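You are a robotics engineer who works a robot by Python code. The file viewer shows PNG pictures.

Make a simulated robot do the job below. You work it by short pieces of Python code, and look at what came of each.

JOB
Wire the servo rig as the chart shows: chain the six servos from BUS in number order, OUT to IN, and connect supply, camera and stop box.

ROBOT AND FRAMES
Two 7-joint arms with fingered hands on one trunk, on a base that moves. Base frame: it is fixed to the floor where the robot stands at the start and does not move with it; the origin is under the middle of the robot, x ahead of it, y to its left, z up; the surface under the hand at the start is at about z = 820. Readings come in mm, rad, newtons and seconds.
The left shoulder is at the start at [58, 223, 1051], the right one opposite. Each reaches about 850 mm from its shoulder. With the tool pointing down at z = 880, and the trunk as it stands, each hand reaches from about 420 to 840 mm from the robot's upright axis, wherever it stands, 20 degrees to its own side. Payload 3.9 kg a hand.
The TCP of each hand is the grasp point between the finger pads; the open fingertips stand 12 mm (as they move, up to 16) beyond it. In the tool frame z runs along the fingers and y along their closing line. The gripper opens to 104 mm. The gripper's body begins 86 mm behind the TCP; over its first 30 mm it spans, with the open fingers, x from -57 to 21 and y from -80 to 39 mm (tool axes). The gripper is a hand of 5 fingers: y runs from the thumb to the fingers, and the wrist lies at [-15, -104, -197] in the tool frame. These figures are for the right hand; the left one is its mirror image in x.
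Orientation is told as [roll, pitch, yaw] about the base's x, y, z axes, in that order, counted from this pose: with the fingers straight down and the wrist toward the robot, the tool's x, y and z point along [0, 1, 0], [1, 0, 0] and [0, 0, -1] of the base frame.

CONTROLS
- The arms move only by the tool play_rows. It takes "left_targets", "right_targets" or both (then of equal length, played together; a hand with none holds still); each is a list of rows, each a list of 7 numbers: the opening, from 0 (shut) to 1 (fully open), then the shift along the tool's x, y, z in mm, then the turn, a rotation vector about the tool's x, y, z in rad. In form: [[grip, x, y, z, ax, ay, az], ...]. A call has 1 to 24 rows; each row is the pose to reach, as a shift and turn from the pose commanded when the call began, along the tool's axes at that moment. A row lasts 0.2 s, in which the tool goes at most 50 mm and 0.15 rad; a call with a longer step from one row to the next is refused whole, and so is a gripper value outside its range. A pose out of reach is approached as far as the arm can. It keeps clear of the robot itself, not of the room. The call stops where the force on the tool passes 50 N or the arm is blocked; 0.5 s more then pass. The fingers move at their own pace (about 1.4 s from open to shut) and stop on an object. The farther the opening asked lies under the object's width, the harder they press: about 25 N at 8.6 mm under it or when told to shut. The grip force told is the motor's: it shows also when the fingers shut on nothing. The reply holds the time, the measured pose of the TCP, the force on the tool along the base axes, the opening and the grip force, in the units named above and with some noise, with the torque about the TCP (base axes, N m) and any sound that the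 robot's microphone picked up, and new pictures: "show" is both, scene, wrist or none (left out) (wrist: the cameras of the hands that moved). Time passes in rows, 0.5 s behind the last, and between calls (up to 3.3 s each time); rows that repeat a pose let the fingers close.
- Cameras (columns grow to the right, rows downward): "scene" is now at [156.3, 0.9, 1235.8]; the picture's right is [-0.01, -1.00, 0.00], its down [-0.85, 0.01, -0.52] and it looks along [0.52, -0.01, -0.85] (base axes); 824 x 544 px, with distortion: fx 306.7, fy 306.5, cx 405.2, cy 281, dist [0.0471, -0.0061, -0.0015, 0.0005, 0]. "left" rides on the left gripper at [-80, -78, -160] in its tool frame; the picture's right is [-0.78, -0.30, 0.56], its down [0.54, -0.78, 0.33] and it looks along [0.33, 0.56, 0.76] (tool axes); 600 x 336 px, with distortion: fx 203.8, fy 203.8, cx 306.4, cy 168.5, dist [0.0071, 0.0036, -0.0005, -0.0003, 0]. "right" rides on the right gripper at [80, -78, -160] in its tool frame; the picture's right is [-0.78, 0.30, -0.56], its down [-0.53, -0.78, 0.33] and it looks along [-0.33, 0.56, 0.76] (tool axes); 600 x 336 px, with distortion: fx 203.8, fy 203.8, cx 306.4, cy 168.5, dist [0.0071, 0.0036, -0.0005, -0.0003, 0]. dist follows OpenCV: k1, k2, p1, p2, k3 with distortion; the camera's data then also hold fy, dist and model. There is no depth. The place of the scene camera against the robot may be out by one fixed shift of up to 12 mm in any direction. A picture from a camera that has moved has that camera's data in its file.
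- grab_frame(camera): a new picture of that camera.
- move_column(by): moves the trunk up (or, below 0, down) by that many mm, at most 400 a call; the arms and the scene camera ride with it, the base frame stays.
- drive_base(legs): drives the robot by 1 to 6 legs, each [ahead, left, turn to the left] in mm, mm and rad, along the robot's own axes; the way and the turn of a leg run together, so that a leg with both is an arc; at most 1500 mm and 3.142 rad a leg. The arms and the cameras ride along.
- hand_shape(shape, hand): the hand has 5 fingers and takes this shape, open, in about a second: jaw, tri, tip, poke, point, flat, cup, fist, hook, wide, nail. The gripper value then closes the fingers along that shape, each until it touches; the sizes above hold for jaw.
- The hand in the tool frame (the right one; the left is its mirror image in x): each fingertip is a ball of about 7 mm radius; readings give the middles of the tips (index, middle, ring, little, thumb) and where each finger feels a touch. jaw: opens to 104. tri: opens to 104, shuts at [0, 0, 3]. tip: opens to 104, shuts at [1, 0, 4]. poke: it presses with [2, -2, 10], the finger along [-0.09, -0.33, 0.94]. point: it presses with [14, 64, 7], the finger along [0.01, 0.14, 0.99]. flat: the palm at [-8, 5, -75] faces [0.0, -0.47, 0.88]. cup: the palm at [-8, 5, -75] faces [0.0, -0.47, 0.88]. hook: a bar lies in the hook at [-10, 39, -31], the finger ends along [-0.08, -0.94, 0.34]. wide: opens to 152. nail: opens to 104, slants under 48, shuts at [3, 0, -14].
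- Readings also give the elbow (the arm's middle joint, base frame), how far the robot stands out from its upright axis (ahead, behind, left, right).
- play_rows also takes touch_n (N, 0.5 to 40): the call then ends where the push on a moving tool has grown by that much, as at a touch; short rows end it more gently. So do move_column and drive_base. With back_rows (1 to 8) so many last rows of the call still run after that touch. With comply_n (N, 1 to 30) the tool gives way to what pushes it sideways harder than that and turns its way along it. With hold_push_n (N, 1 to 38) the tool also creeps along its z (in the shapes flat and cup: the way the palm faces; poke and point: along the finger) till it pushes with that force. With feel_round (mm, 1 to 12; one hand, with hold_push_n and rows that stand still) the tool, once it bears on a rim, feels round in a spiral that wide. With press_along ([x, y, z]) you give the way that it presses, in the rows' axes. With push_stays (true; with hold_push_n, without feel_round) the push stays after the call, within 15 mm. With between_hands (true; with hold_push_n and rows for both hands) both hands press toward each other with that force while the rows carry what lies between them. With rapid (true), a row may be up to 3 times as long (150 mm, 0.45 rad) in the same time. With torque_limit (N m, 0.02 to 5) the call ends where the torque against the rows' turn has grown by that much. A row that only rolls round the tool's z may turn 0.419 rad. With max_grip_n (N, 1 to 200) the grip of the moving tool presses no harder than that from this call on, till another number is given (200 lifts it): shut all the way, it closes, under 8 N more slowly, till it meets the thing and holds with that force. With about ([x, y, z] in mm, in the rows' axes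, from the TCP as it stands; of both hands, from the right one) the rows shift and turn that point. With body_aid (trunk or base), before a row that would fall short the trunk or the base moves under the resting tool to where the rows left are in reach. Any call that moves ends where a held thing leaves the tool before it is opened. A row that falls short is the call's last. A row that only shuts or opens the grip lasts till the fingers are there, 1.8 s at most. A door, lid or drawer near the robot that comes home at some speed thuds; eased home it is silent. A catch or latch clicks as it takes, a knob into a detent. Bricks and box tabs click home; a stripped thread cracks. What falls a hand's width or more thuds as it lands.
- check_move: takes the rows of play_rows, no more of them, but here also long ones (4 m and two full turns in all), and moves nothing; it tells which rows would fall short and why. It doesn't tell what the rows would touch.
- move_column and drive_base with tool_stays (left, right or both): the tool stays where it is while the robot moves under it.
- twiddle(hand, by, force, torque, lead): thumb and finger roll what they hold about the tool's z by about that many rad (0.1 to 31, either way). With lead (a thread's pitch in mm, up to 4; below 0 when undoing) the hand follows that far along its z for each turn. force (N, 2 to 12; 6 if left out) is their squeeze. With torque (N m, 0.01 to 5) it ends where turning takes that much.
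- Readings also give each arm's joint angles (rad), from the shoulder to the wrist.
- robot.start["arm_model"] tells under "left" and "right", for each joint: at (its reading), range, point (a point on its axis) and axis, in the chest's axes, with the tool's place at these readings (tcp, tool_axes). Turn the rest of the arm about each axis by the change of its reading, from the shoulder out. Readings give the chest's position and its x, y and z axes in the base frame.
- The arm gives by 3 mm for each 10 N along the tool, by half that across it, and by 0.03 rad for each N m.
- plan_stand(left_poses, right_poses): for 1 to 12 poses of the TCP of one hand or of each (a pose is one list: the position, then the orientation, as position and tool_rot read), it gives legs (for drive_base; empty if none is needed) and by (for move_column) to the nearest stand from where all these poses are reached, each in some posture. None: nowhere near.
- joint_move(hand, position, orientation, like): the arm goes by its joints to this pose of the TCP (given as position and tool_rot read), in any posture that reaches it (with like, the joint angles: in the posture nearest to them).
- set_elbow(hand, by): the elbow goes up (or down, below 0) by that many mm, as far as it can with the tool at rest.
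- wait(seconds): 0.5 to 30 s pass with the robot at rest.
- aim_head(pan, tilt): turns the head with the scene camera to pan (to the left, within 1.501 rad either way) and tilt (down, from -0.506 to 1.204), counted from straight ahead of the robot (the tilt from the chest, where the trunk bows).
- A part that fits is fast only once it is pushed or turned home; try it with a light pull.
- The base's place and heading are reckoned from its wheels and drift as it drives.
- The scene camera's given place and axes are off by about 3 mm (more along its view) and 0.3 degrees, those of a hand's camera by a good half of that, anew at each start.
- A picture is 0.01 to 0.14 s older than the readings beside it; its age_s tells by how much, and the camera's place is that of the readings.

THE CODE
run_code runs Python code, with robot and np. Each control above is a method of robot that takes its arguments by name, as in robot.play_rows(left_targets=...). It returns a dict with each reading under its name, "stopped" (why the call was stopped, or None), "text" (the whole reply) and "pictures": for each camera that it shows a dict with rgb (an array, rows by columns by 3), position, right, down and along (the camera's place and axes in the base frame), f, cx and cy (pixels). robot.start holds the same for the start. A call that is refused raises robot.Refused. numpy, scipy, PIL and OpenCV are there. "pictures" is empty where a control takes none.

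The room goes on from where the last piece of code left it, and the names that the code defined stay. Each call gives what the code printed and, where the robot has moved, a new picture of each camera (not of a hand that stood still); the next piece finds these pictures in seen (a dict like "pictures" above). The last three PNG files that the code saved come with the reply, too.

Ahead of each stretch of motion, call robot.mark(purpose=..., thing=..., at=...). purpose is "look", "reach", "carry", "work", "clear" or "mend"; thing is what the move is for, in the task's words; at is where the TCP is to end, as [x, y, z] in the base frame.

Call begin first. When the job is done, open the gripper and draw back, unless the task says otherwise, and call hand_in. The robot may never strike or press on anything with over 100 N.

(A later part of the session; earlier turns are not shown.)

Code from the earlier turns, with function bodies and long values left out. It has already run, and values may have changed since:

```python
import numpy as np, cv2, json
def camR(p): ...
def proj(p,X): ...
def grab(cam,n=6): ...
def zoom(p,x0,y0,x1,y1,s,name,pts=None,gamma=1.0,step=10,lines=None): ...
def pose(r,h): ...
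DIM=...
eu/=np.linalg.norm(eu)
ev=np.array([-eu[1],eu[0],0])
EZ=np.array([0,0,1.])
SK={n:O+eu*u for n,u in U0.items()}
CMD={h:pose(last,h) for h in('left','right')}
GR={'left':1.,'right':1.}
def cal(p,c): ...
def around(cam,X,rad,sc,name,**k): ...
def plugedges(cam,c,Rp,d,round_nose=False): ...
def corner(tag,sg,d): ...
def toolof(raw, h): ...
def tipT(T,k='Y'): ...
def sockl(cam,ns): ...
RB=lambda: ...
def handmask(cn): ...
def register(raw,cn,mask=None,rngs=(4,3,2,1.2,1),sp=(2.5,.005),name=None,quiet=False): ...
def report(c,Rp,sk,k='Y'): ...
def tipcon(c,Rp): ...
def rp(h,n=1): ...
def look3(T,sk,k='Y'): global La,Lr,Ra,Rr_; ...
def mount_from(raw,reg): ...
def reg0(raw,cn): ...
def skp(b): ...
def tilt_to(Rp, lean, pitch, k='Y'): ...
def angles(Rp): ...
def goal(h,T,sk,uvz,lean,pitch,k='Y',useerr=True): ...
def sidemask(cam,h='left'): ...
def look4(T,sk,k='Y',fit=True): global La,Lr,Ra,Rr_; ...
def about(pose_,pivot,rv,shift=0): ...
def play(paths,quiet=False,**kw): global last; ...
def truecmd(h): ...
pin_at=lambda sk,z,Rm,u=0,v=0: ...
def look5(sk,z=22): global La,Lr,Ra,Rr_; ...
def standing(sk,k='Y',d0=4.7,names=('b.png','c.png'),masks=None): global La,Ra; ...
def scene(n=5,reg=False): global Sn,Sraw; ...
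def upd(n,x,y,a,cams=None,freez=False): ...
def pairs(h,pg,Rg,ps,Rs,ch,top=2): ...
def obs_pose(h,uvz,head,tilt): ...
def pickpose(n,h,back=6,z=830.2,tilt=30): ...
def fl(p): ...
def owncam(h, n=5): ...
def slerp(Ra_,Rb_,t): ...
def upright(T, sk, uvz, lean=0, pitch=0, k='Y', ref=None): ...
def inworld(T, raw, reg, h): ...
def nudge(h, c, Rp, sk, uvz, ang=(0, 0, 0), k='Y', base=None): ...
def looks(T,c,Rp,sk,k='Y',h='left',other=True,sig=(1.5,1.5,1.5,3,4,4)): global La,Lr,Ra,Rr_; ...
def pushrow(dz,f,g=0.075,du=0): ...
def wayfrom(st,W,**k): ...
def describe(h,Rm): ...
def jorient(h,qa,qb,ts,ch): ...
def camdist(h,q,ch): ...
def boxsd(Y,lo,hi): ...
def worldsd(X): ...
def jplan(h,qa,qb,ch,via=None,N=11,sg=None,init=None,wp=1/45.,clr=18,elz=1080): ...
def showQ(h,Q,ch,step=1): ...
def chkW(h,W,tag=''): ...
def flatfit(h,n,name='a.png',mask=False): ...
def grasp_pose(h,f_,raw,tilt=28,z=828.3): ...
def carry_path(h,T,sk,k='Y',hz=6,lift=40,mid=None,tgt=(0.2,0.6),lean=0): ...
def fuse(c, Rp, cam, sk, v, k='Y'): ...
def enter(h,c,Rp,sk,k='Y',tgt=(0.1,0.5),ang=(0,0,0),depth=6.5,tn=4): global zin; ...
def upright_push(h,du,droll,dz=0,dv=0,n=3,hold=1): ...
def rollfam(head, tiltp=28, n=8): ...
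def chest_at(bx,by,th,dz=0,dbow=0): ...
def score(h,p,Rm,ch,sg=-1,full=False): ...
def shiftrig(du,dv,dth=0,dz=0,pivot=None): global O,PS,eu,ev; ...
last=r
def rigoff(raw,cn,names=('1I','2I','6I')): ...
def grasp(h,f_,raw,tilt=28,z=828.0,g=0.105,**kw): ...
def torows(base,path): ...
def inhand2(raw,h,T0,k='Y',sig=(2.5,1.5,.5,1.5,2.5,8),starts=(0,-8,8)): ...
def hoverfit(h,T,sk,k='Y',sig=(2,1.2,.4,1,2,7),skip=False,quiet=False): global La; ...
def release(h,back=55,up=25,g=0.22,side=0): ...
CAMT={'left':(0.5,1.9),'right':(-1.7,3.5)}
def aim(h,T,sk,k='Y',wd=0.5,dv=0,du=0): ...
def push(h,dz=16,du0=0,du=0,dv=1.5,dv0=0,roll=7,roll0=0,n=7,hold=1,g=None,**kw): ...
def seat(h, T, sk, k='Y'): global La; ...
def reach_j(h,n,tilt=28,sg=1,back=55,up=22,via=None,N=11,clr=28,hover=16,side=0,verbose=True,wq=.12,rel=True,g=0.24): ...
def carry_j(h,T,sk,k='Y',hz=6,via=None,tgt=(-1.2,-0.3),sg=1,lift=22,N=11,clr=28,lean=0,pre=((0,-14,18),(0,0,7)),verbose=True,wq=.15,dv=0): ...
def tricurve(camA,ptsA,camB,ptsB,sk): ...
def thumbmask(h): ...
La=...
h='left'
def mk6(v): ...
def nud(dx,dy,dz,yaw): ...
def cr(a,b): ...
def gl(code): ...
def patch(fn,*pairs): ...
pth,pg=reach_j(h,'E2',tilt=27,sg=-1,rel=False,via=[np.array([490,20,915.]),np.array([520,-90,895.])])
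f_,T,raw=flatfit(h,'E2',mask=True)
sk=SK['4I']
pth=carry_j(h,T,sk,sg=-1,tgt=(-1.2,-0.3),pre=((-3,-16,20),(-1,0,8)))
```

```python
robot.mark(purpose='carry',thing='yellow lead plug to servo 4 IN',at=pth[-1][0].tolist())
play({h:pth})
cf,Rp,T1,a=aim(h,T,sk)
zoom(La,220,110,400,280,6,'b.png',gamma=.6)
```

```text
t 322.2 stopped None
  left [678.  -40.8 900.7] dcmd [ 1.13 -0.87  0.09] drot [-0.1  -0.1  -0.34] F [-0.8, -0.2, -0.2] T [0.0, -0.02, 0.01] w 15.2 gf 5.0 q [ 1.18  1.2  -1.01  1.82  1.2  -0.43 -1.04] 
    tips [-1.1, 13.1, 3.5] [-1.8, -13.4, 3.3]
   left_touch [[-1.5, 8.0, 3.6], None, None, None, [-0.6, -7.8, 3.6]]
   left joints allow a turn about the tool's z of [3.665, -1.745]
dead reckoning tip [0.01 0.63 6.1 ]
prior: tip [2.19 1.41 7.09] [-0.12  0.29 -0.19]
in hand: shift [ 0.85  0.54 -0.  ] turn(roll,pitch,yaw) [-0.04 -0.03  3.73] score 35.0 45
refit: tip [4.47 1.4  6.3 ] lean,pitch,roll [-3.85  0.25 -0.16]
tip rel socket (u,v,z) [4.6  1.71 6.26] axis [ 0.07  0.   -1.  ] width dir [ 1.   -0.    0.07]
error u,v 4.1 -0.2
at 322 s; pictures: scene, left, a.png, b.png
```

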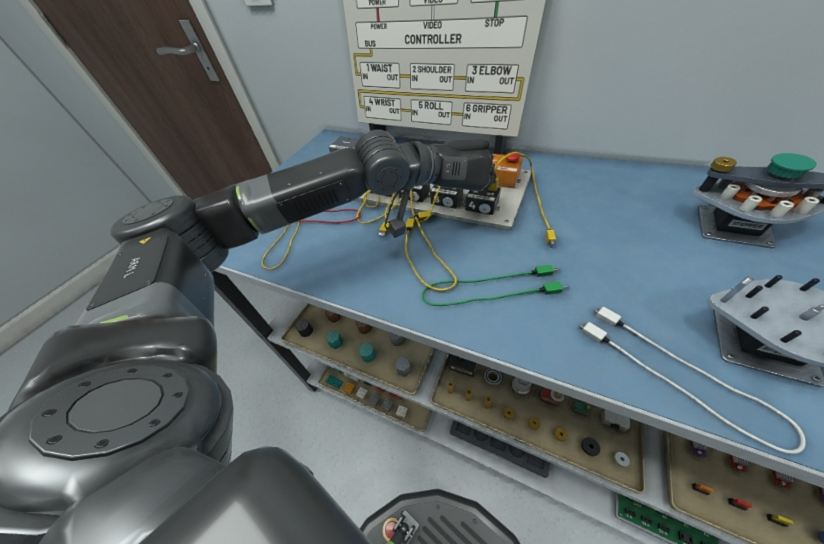

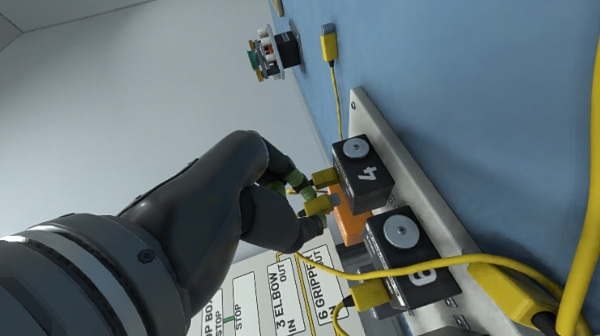

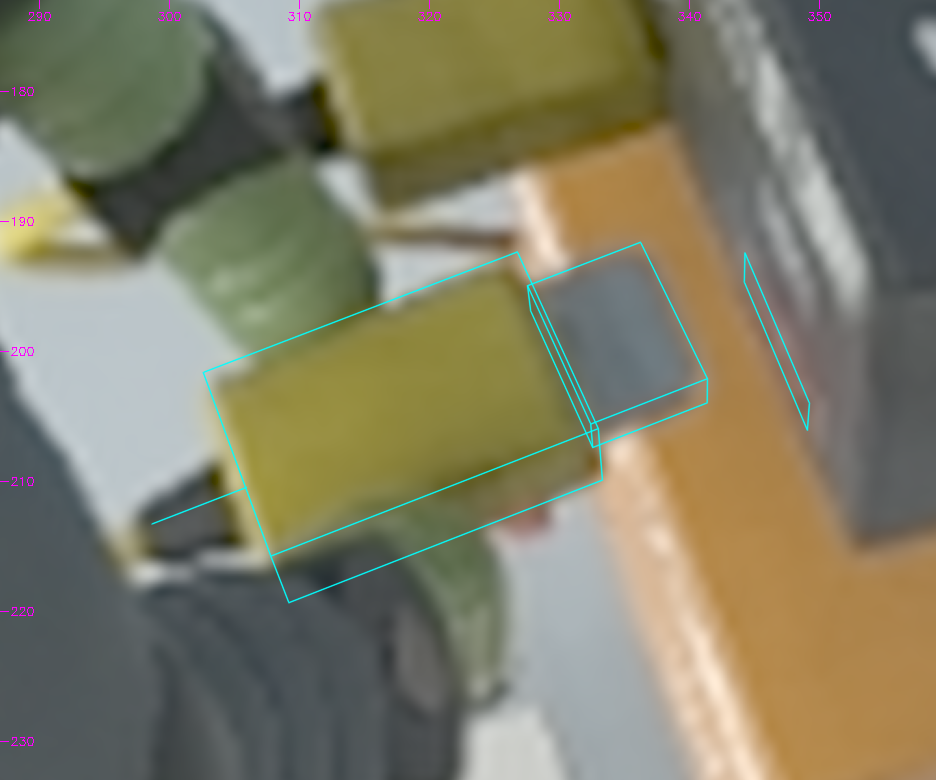

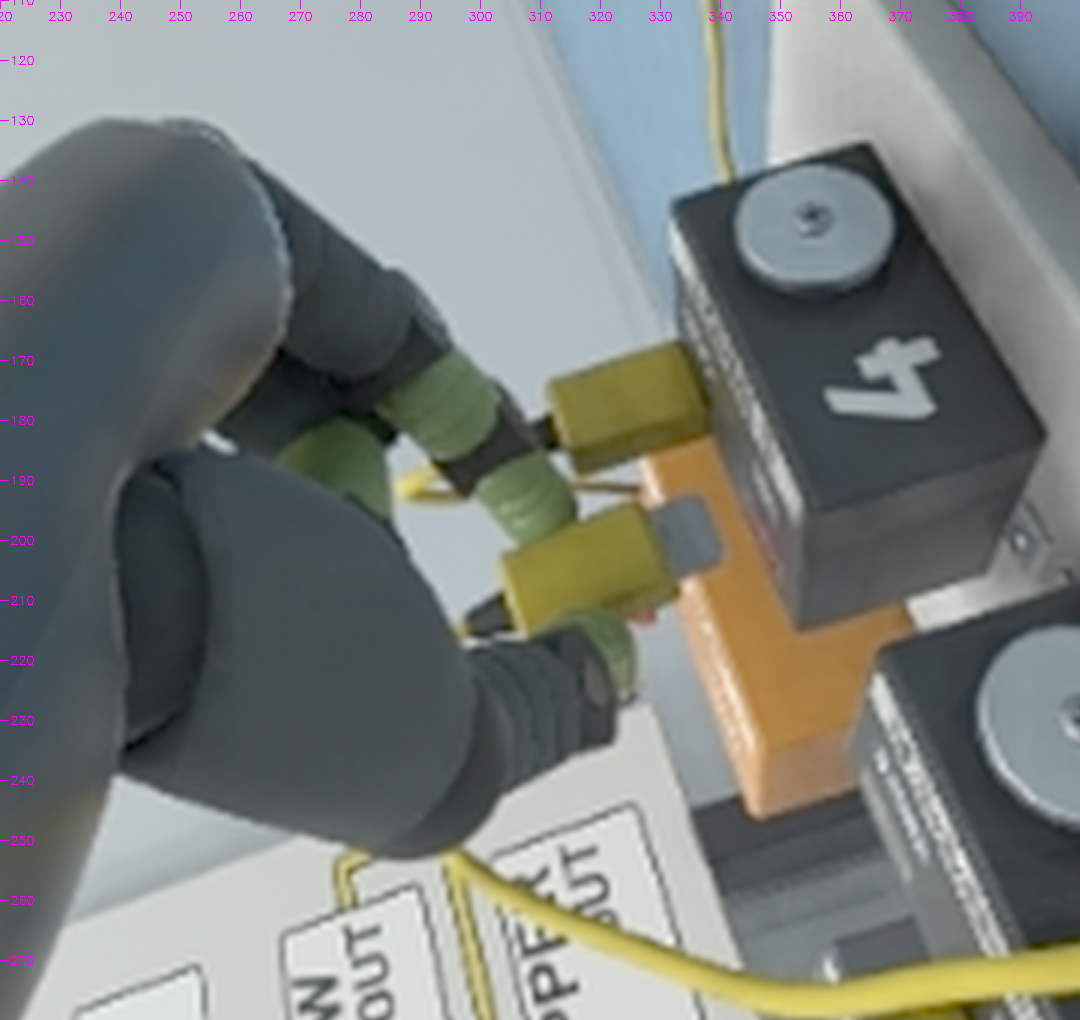

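```python
robot.mark(purpose='work',thing='yellow lead plug into servo 4 IN',at=(sk+EZ*17).tolist())
enter(h,cf,Rp,sk,tgt=(0.4,CAMT[h][1]),ang=(2.6,0,0),depth=7)
x=seat(h,T1,sk); zoom(La,270,150,370,240,10,'b.png',gamma=.7)
```

```text
t 324.1 stopped stopped in row 7 (left hand): the force on the tool changed by as much as was asked; the commanded pose now lies on the row's line, as far along as the tool got
  left [675.4 -37.7 893. ] dcmd [0. 0. 0.] drot [0. 0. 0.] F [-0.8, -0.6, 2.1] T [0.02, 0.04, 0.01] w 13.7 gf 8.9 q [ 1.18  1.19 -1.02  1.81  1.17 -0.46 -1.05] 
    tips [-0.9, 12.1, 4.2] [-0.7, -13.5, 2.2]
   left_touch [[-0.5, 9.1, 2.7], None, None, None, [0.4, -7.7, 3.1]]
   left joints allow a turn about the tool's z of [3.665, -1.745]
   stopped in row 7 (left hand) the force on the tool changed by as much as was asked; the commanded pose now lies on the row's line, as far along as the tool got
moved [-3.64 -1.78 -7.7 ] -> tip z about -1.4
depth 1.2 of 9.2 lean -0.5 du -1.0 score 33
at 324 s; pictures: scene, left, a.png, b.png
```

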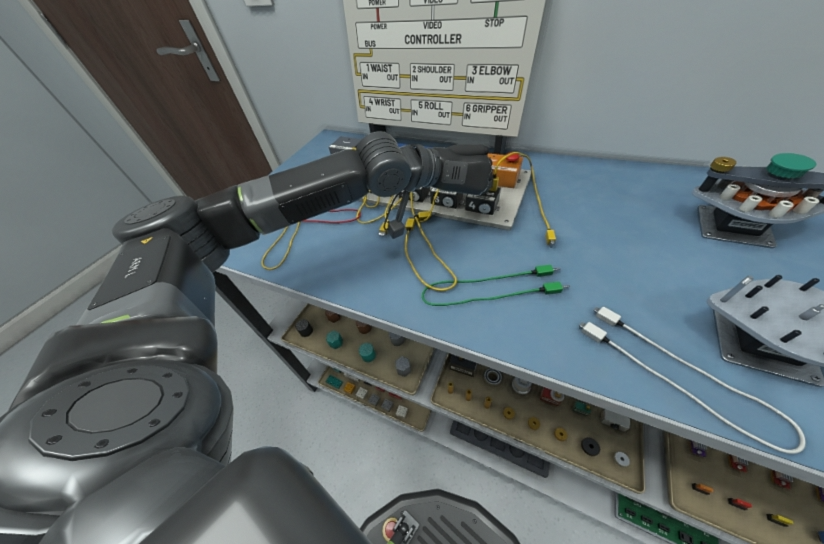

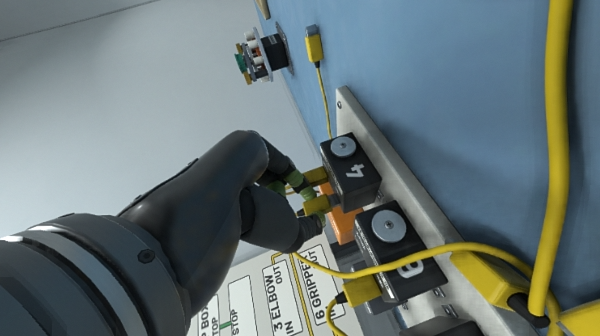

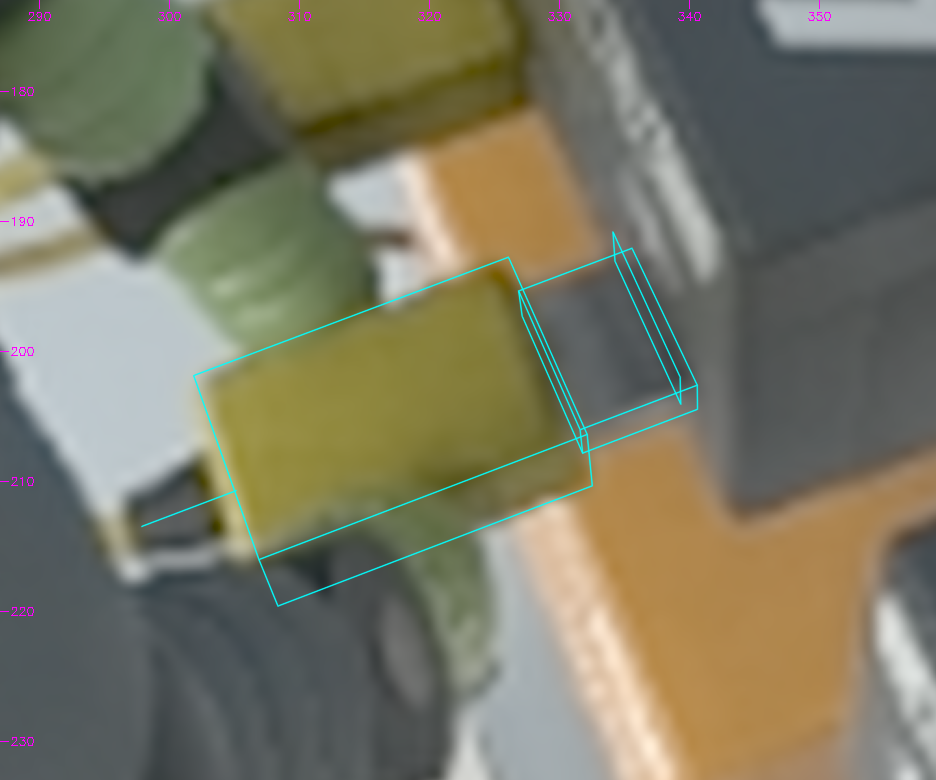

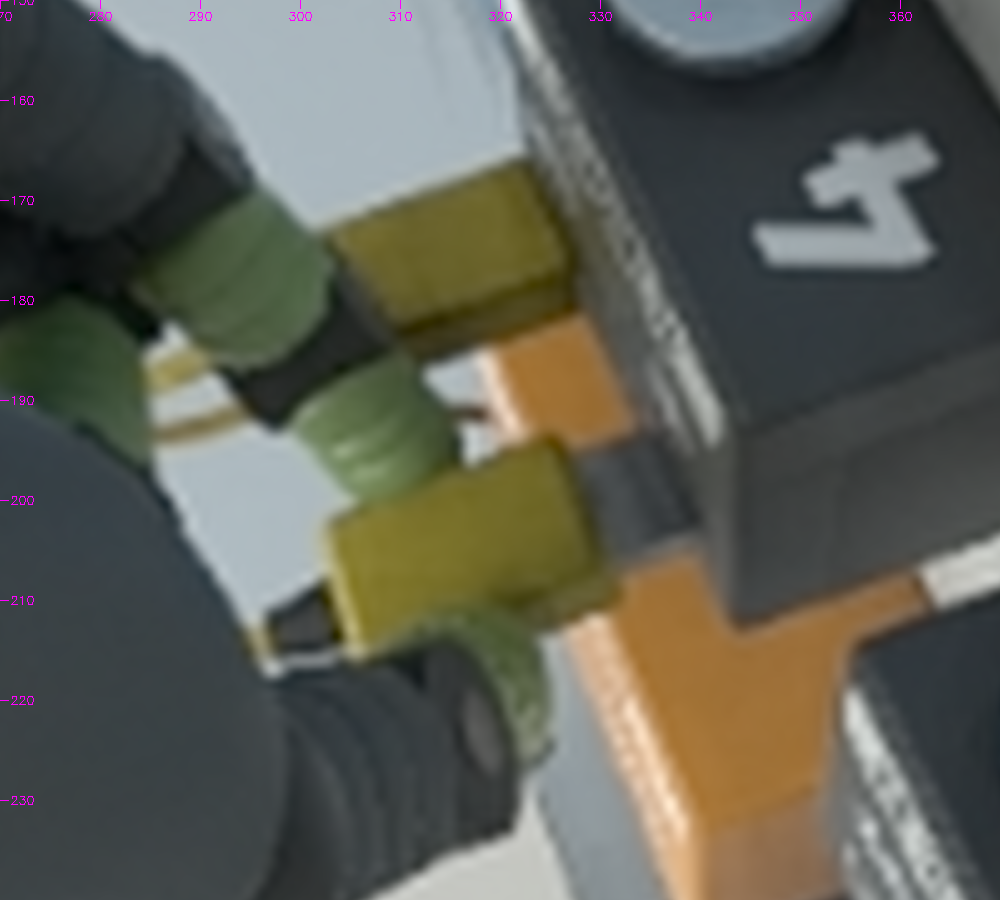

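```python
push(h,dz=5.5,du=-0.4,dv=0.5,dv0=0.5,roll=2.4,n=3,hold=1,max_grip_n=14)
x=seat(h,T1,sk); zoom(La,270,150,370,240,10,'b.png',gamma=.7)
```

```text
t 325.0 stopped None
  left [677.6 -36.5 891.7] dcmd [-0.12  0.1   4.49] drot [-0.4  -0.33  0.01] F [-0.5, -1.2, 6.3] T [0.02, 0.0, -0.05] w 13.0 gf 14.5 q [ 1.15  1.2  -1.02  1.8   1.21 -0.4  -1.07] 
    tips [-0.9, 10.8, 3.9] [1.0, -13.7, 1.9]
   left_touch [[-1.2, 10.2, 3.0], None, None, None, [0.6, -7.8, 2.1]]
   left joints allow a turn about the tool's z of [3.665, -1.745]
depth 10.2 of 9.2 lean 4.2 du -2.4 score 31
at 325 s; pictures: scene, a.png, b.png
```

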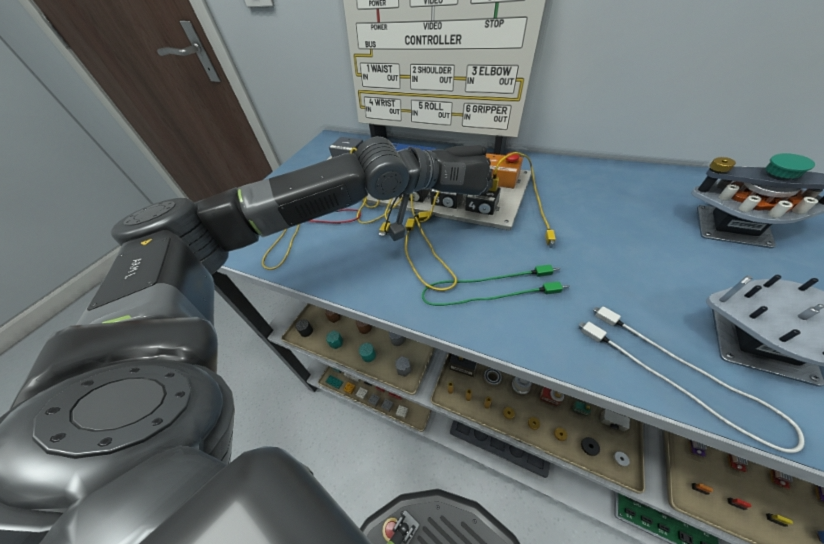

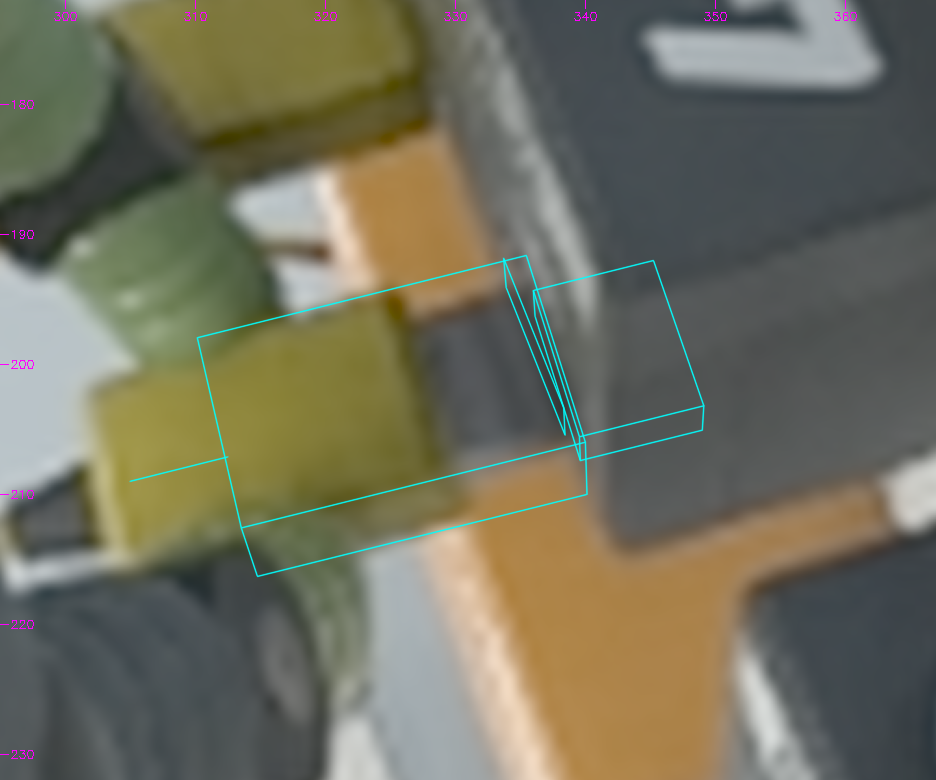

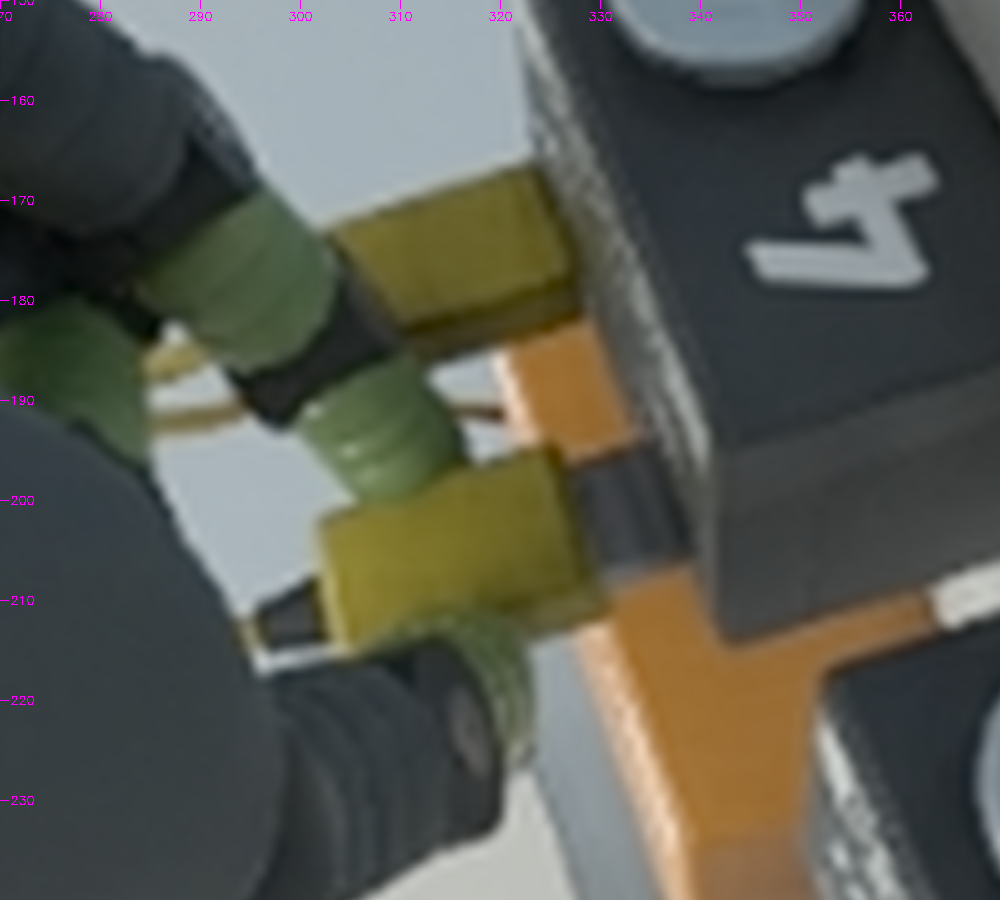

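```python
raw=grab(h,8); A=register(raw,h,sp=(1.5,.003)); 
T2=inhand2(raw,h,T1,sig=(2,2,.1,.3,.4,8)); c,Rp=inworld(T2,raw,A,h); report(c,Rp,sk,'Y'); print(angles(Rp))
def pluglines(cm,c,Rp,k='Y'):
    d=DIM[k]; return [proj(cm,c+np.array([corner(e[0],e[1],d),corner(e[0],e[2],d)])@Rp.T) for e in plugedges(cm,c,Rp,d)]
RUP=np.array([-EZ,eu,np.cross(-EZ,eu)]).T
cn=SK['4O']+EZ*12.55
pt,Rt=toolof(raw,h); c0=cal(raw,h); D_=camR(A)@camR(c0).T
FT=np.array(last['left_fingertips']); Wt=A['position']+(pt+FT@Rt.T-c0['position'])@D_.T
print('index',RB()@(Wt[0]-sk),'thumb',RB()@(Wt[4]-sk),'cam',RB()@(A['position']-sk))
circ=lambda X,r:proj(A,X+r*(np.outer(np.cos(np.linspace(0,6.3,30)),A['right'])+np.outer(np.sin(np.linspace(0,6.3,30)),A['down'])))
zoom(A,285,160,355,230,14,'a.png',lines=pluglines(A,c,Rp)+pluglines(A,cn,RUP)+sockl(A,['4I'])+[circ(Wt[0],7),circ(Wt[4],7)],gamma=.8)
print(last['text'])
```

```text
register left N 219 med 0.182 shift(u,v,z) [ 0.49  0.09 -0.52] turn mrad [2.9  0.3  2.71]
in hand: shift [-1.71  0.01  0.  ] turn(roll,pitch,yaw) [-0.01 -0.01 -3.2 ] score 41.0 44
tip rel socket (u,v,z) [-0.28  3.08 -1.51] axis [ 0.01  0.01 -1.  ] width dir [ 1.   -0.    0.01]
[-0.41  0.52 -0.22]
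index [ 9.27  0.37 22.8 ] thumb [-15.3   -0.52  24.59] cam [ -78.7  -181.86   23.39]
t: 325.0
left_position: [677.6, -36.5, 891.7]
left_tool_rot: [1.1, -0.036, -1.328]
left_force: [-0.5, -1.2, 6.3]
left_ft_torque: [0.02, 0.0, -0.05]
left_gripper_width: 13.0
left_grip_force: 14.5
left_shape: tip
left_fingertips: [[-0.9, 10.8, 3.9], [8.2, -2.6, -58.7], [25.2, -4.4, -65.1], [36.1, -6.5, -70.0], [1.0, -13.7, 1.9]]
left_touch: [[-1.2, 10.2, 3.0], -, -, -, [0.6, -7.8, 2.1]]
left_joint angles: [1.154, 1.199, -1.018, 1.801, 1.208, -0.396, -1.072]
left_elbow: [219.0, 168.0, 981.4]
right_position: [523.5, -627.5, 1021.4]
right_tool_rot: [-0.955, 0.004, 2.012]
right_force: [0.8, 0.4, -0.5]
right_ft_torque: [0.03, -0.01, 0.02]
right_gripper_width: 26.3
right_grip_force: 0.0
right_shape: tip
right_fingertips: [[0.1, 19.3, 2.7], [-8.2, -3.6, -46.7], [-24.6, -7.5, -55.9], [-36.4, -7.4, -62.8], [0.0, -19.5, 3.7]]
right_joint angles: [2.201, 1.433, -1.749, 1.894, -0.667, 1.0, 1.119]
right_elbow: [158.5, -904.1, 1073.3]
left joints allow a turn about the tool's z of: [3.665, -1.745]
trunk travel left (down, up): [-172.0, 219.0]
robot x, y, heading: [44.4, -355.1, 0.006]
stands out: [654.0, 426.0, 594.0, 610.0]
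chest position: [61.2, -357.9, 1053.0]
chest axes: [[0.9854, 0.0022, -0.1704], [-0.0021, 1.0, 0.0007], [0.1704, -0.0003, 0.9854]]
head pan, tilt: [0.679, 0.74]
at 325 s; pictures: a.png
```

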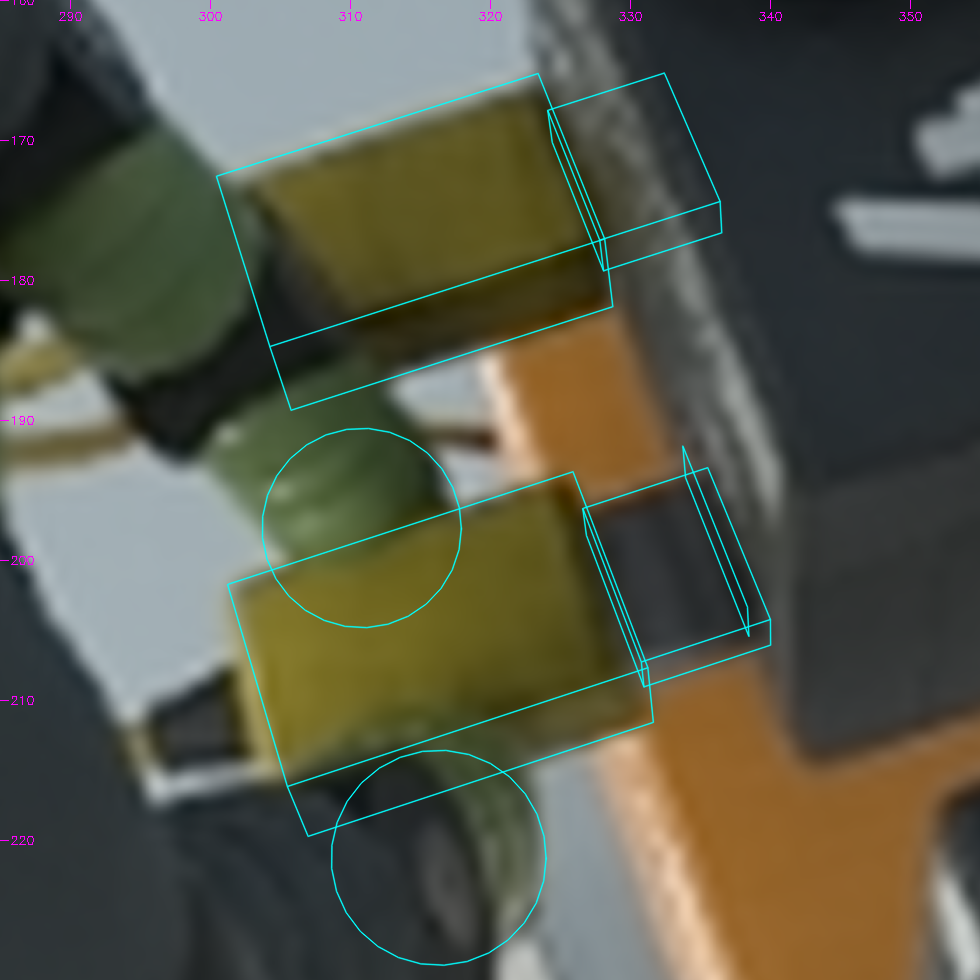

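```python
CMD[h]=(truecmd(h),CMD[h][1]); pm,Rm=pose(last,h); b_=CMD[h]; tipw=pm+Rm@tipT(T2,'Y')
r1=(pm*[0,0,1]+b_[0]*[1,1,0]+EZ*1.5,b_[1],0.); 
r2=about((r1[0],r1[1]),tipw+EZ*1.5,ev*np.radians(-2.5),EZ*3.5+eu*.8-ev*.6)
r3=about((r1[0],r1[1]),tipw+EZ*1.5,ev*np.radians(-5),EZ*4.5+eu*1.2-ev*1.)
robot.mark(purpose='mend',thing='yellow lead plug into servo 4 IN',at=r3[0].tolist())
play({h:[r1,(*r2,0.),(*r3,0.),(*r3,0.)]},max_grip_n=13)
cf,Rp,T1,a=aim(h,T2,sk)
```

```text
t 326.9 stopped None
  left [675.9 -36.9 897.1] dcmd [-0.73 -0.26 -0.46] drot [-0.24  0.06 -0.13] F [0.1, -1.9, -1.1] T [0.01, 0.02, 0.02] w 14.2 gf 5.2 q [ 1.14  1.22 -1.01  1.8   1.3  -0.33 -1.09] 
    tips [-0.8, 12.3, 3.8] [-1.9, -14.3, 1.4]
   left_touch [[-0.6, 7.3, 3.9], None, None, None, [-0.7, -8.1, 3.4]]
   left joints allow a turn about the tool's z of [3.84, -1.571]
dead reckoning tip [-1.41 -0.52  3.44]
prior: tip [0.79 1.85 3.94] [-5.21  0.19 -0.18]
in hand: shift [ 1.78  0.33 -0.  ] turn(roll,pitch,yaw) [-0.   -0.07  5.75] score 43.9 43
refit: tip [3.94 1.82 2.58] lean,pitch,roll [-10.96   0.1   -0.2 ]
tip rel socket (u,v,z) [3.72 1.34 2.63] axis [ 0.19  0.   -0.98] width dir [ 0.98 -0.    0.19]
error u,v 3.2 -0.6
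at 327 s; pictures: scene, left, a.png
```

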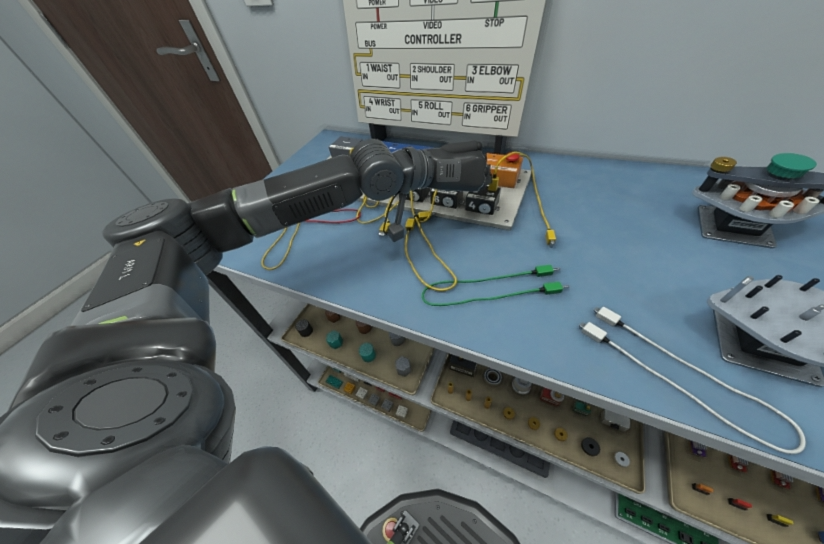

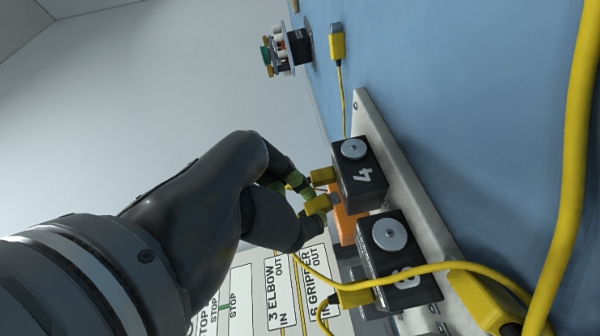

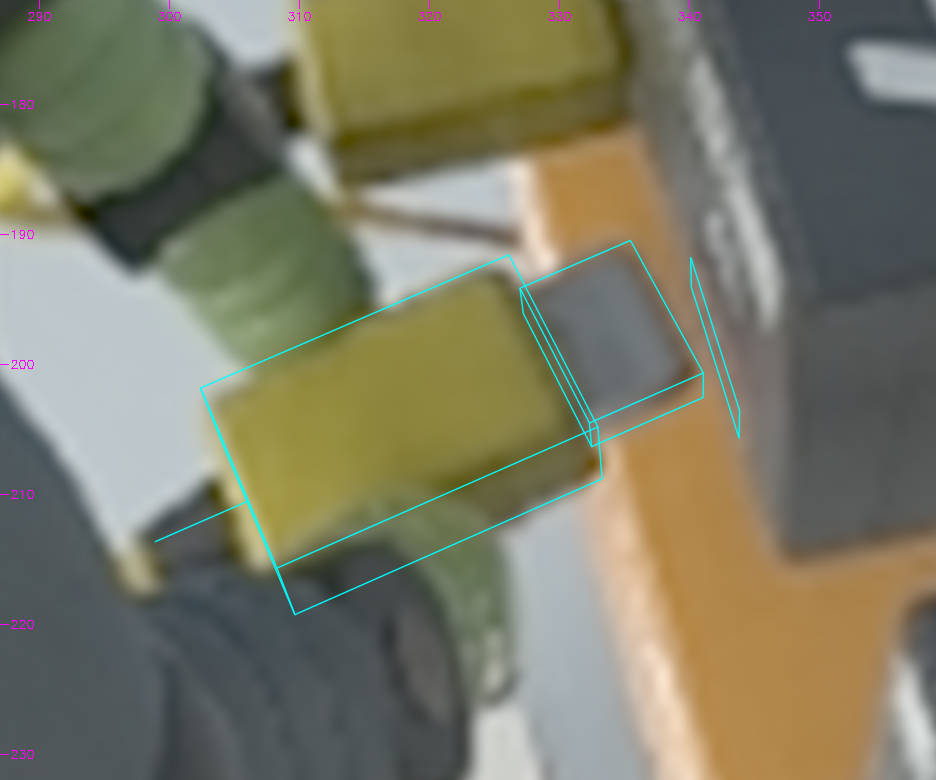

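```python
def enter2(h,c,Rp,sk,pts,ang=(0,0,0),k='Y',tn=4):
    global zin
    tip=c+Rp[:,0]*(DIM[k]['L']/2+DIM[k]['nl']); z0=(tip-sk)[2]; zb=pose(last,h)[0].copy(); cu,cv=CAMT[h]
    pth=[(*nudge(h,c,Rp,sk,(cu+u,cv+v,z),ang,k),GR[h]) for u,v,z in pts]
    play({h:pth},touch_n=tn); mv=RB()@(pose(last,h)[0]-zb); zin=z0+mv[2]; print('moved',mv,'-> tip z about',round(zin,1))
def state(h,T,sk,k='Y',nb=None,sig=(2.5,2,.1,.3,.4,9),name='a.png'):
    global La
    grab(h,2); raw=grab(h,6); La=register(raw,h,sp=(1.5,.003),quiet=True)
    T2=inhand2(raw,h,T,k=k,sig=sig); c,Rp=inworld(T2,raw,La,h); tip=c+Rp[:,0]*(DIM[k]['L']/2+DIM[k]['nl'])
    d=tip-La['position']; t0=RB()@(tip+d*(CAMT[h][1]-(tip-sk)@ev)/(d@ev)-sk)
    print('tip',RB()@(tip-sk),'on the sight line: du',round(t0[0]-CAMT[h][0],1),'z',round(t0[2],1),'angles',angles(Rp))
    near=sorted(SK,key=lambda n:np.linalg.norm(SK[n]-c))[:1]
    around(La,c+Rp[:,0]*4,38,12,name,lines=pluglines(La,c,Rp,k)+sockl(La,near),gamma=.75); return c,Rp,T2
robot.mark(purpose='work',thing='yellow lead plug into servo 4 IN',at=(sk+EZ*17).tolist())
enter2(h,cf,Rp,sk,[(1.,0,2.4),(1.,0,1),(1.,0,-.3),(.8,0,-1.4),(.2,0,-2.4),(-.2,0,-3.6),(-.2,0,-5),(0,0,-6.5)],ang=(2,0,0))
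c,Rp,T2=state(h,T1,sk)
```

```text
t 329.1 stopped stopped in row 8 (left hand): the force on the tool changed by as much as was asked; the commanded pose now lies on the row's line, as far along as the tool got
  left [676.8 -34.8 892.1] dcmd [0. 0. 0.] drot [0. 0. 0.] F [0.3, -1.0, 1.8] T [-0.02, 0.0, -0.02] w 13.0 gf 10.4 q [ 1.14  1.22 -1.01  1.8   1.28 -0.35 -1.1 ] 
    tips [-0.8, 12.3, 3.8] [-0.1, -13.3, 2.7]
   left_touch [[-0.8, 8.4, 3.6], None, None, None, [-0.5, -8.9, 3.1]]
   left joints allow a turn about the tool's z of [3.665, -1.745]
   stopped in row 8 (left hand) the force on the tool changed by as much as was asked; the commanded pose now lies on the row's line, as far along as the tool got
moved [-1.82  1.38 -5.  ] -> tip z about -2.4
in hand: shift [-1.19 -0.23 -0.  ] turn(roll,pitch,yaw) [-0.02 -0.03 -1.15] score 41.0 39
tip [ 0.44  2.6  -0.79] on the sight line: du -0.4 z -0.7 angles [-7.94 -0.06 -0.21]
at 329 s; pictures: scene, left, a.png
```

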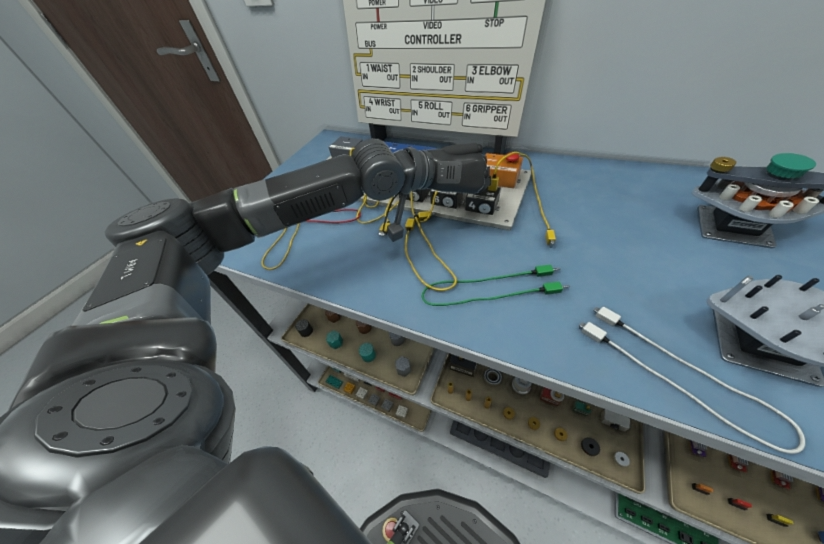

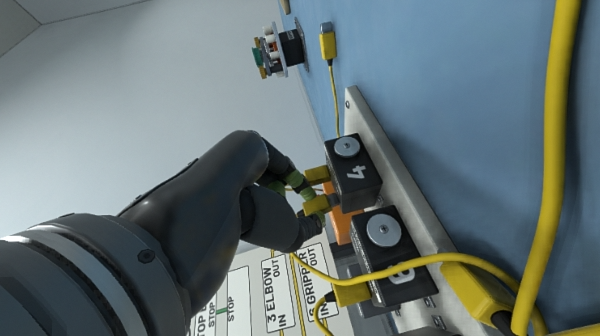

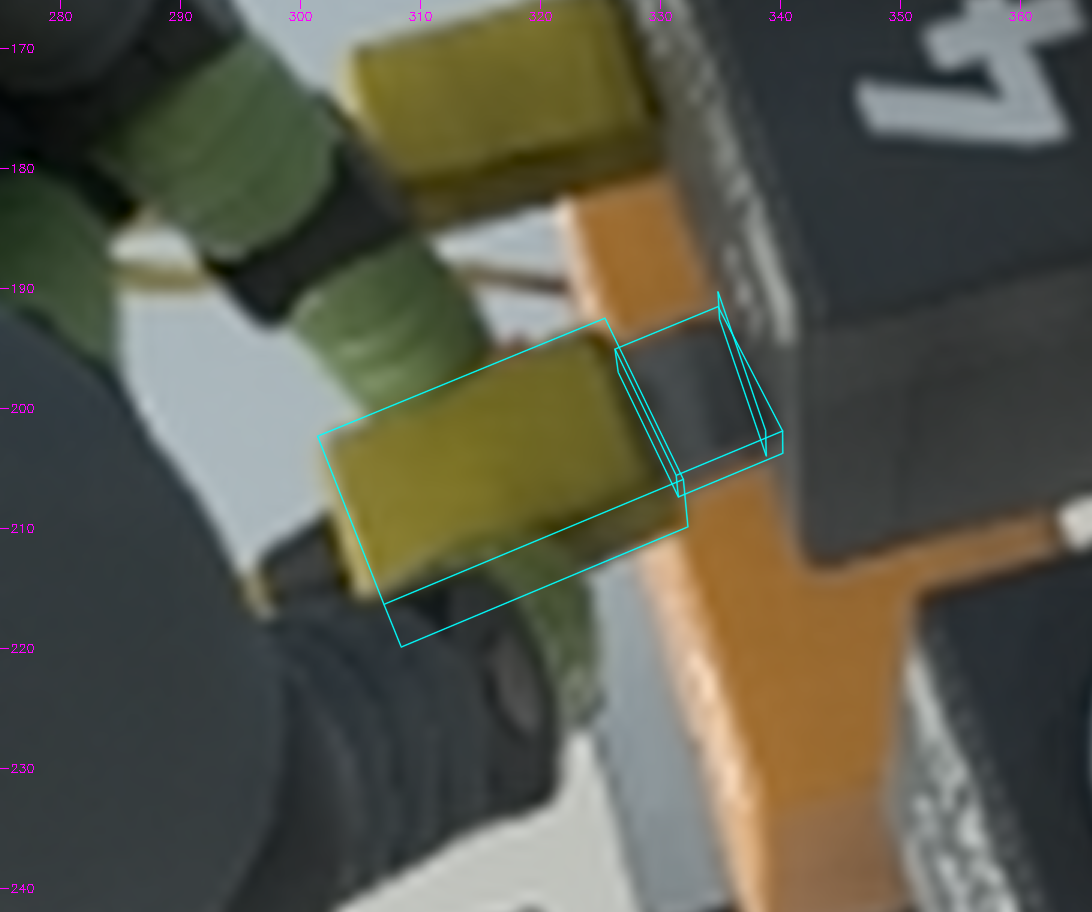

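```python
def slide(h,steps,g=None,**kw):
    CMD[h]=(truecmd(h),CMD[h][1]); p,Rm=CMD[h]; pm=pose(last,h)[0]; print('cmd-meas',RB()@(p-pm))
    r=play({h:[(p+np.array(s,float)@RB(),Rm,GR[h] if g is None else g) for s in steps]},**kw); print('moved',RB()@(pose(last,h)[0]-pm)); return r
slide(h,[(.6,-.3,0),(1.1,-1.,-.5),(1.1,-1.6,-1.2),(1.1,-1.6,-2),(1.1,-1.6,-2)])
c,Rp,T2=state(h,T2,sk)
```

```text
cmd-meas [-1.57 -0.26  0.16]
t 330.2 stopped None
  left [675.3 -36.2 891.9] dcmd [ 0.42 -1.41  1.64] drot [-0.01 -0.18  0.01] F [1.2, -1.0, 4.5] T [0.01, -0.02, 0.01] w 13.1 gf 12.8 q [ 1.13  1.22 -1.01  1.8   1.26 -0.35 -1.09] 
    tips [-0.8, 12.3, 3.8] [1.3, -13.3, 2.2]
   left_touch [[-0.2, 7.7, 3.7], None, None, None, [0.7, -8.4, 2.0]]
   left joints allow a turn about the tool's z of [3.665, -1.745]
moved [ 1.   -1.79 -0.2 ]
in hand: shift [-0.82  0.24  0.01] turn(roll,pitch,yaw) [ 0.01 -0.12 -3.33] score 35.9 43
tip [-0.41  0.7  -0.65] on the sight line: du -0.4 z -0.8 angles [-4.62  0.18 -0.21]
at 330 s; pictures: scene, a.png
```

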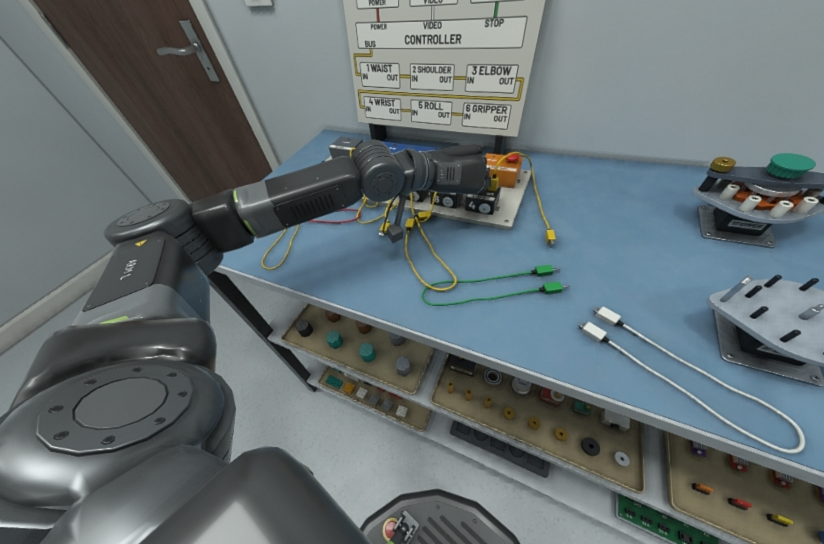

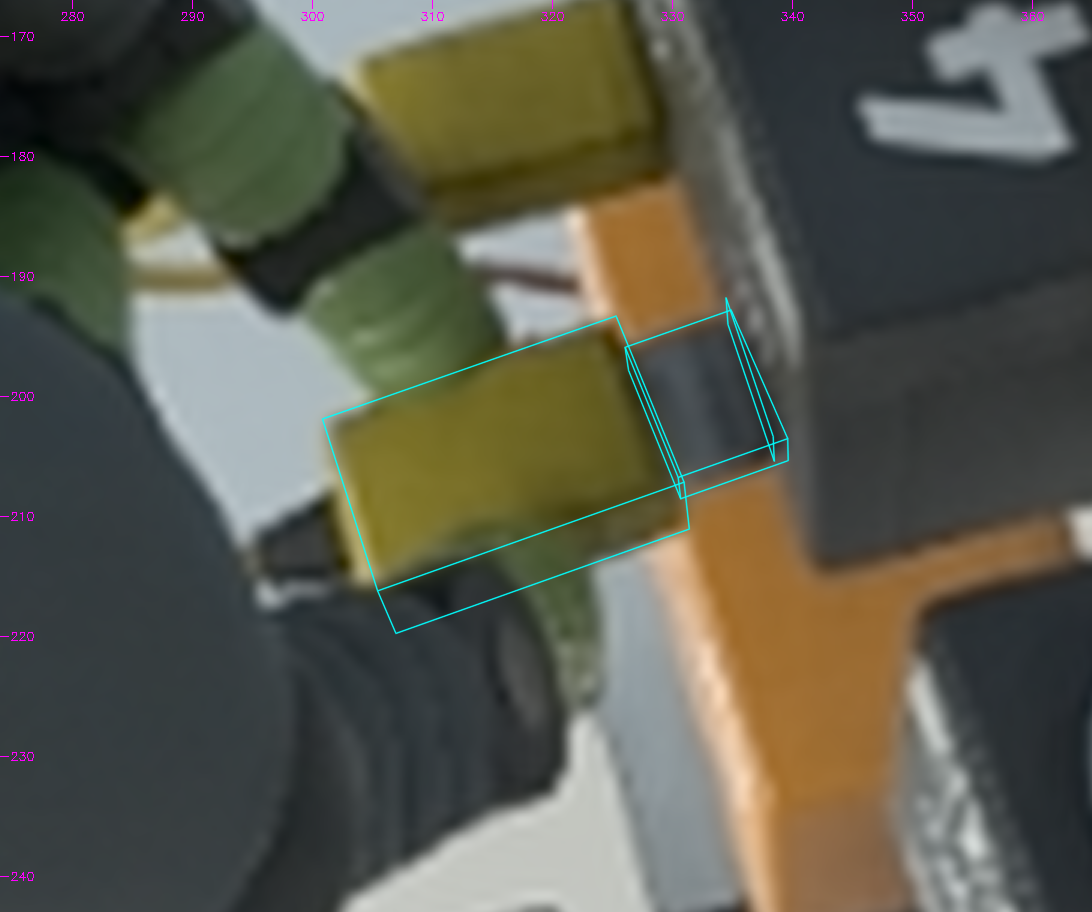

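```python
push(h,dz=6,du=-1.0,dv=0.8,dv0=1.3,roll=4,n=4,hold=1,max_grip_n=14)
c,Rp,T2=state(h,T2,sk)
```

```text
t 331.4 stopped None
  left [676.3 -35.2 890.5] dcmd [-0.4  -1.62  6.33] drot [-0.13 -0.49  0.36] F [0.5, -3.2, 8.7] T [-0.05, -0.02, 0.0] w 13.8 gf 14.3 q [ 1.1   1.23 -1.01  1.79  1.33 -0.26 -1.11] 
    tips [-2.3, 13.2, 4.3] [2.4, -11.3, 2.0]
   left_touch [[-2.9, 9.4, 4.1], None, None, None, [0.8, -6.0, 2.8]]
   left joints allow a turn about the tool's z of [3.84, 0.0]
in hand: shift [-1.66  1.19  0.01] turn(roll,pitch,yaw) [ 0.01 -0.03 -3.75] score 35.3 36
tip [ 0.61  1.41 -0.8 ] on the sight line: du 0.3 z -0.8 angles [-5.19  0.2   0.01]
at 332 s; pictures: scene, left, a.png
```

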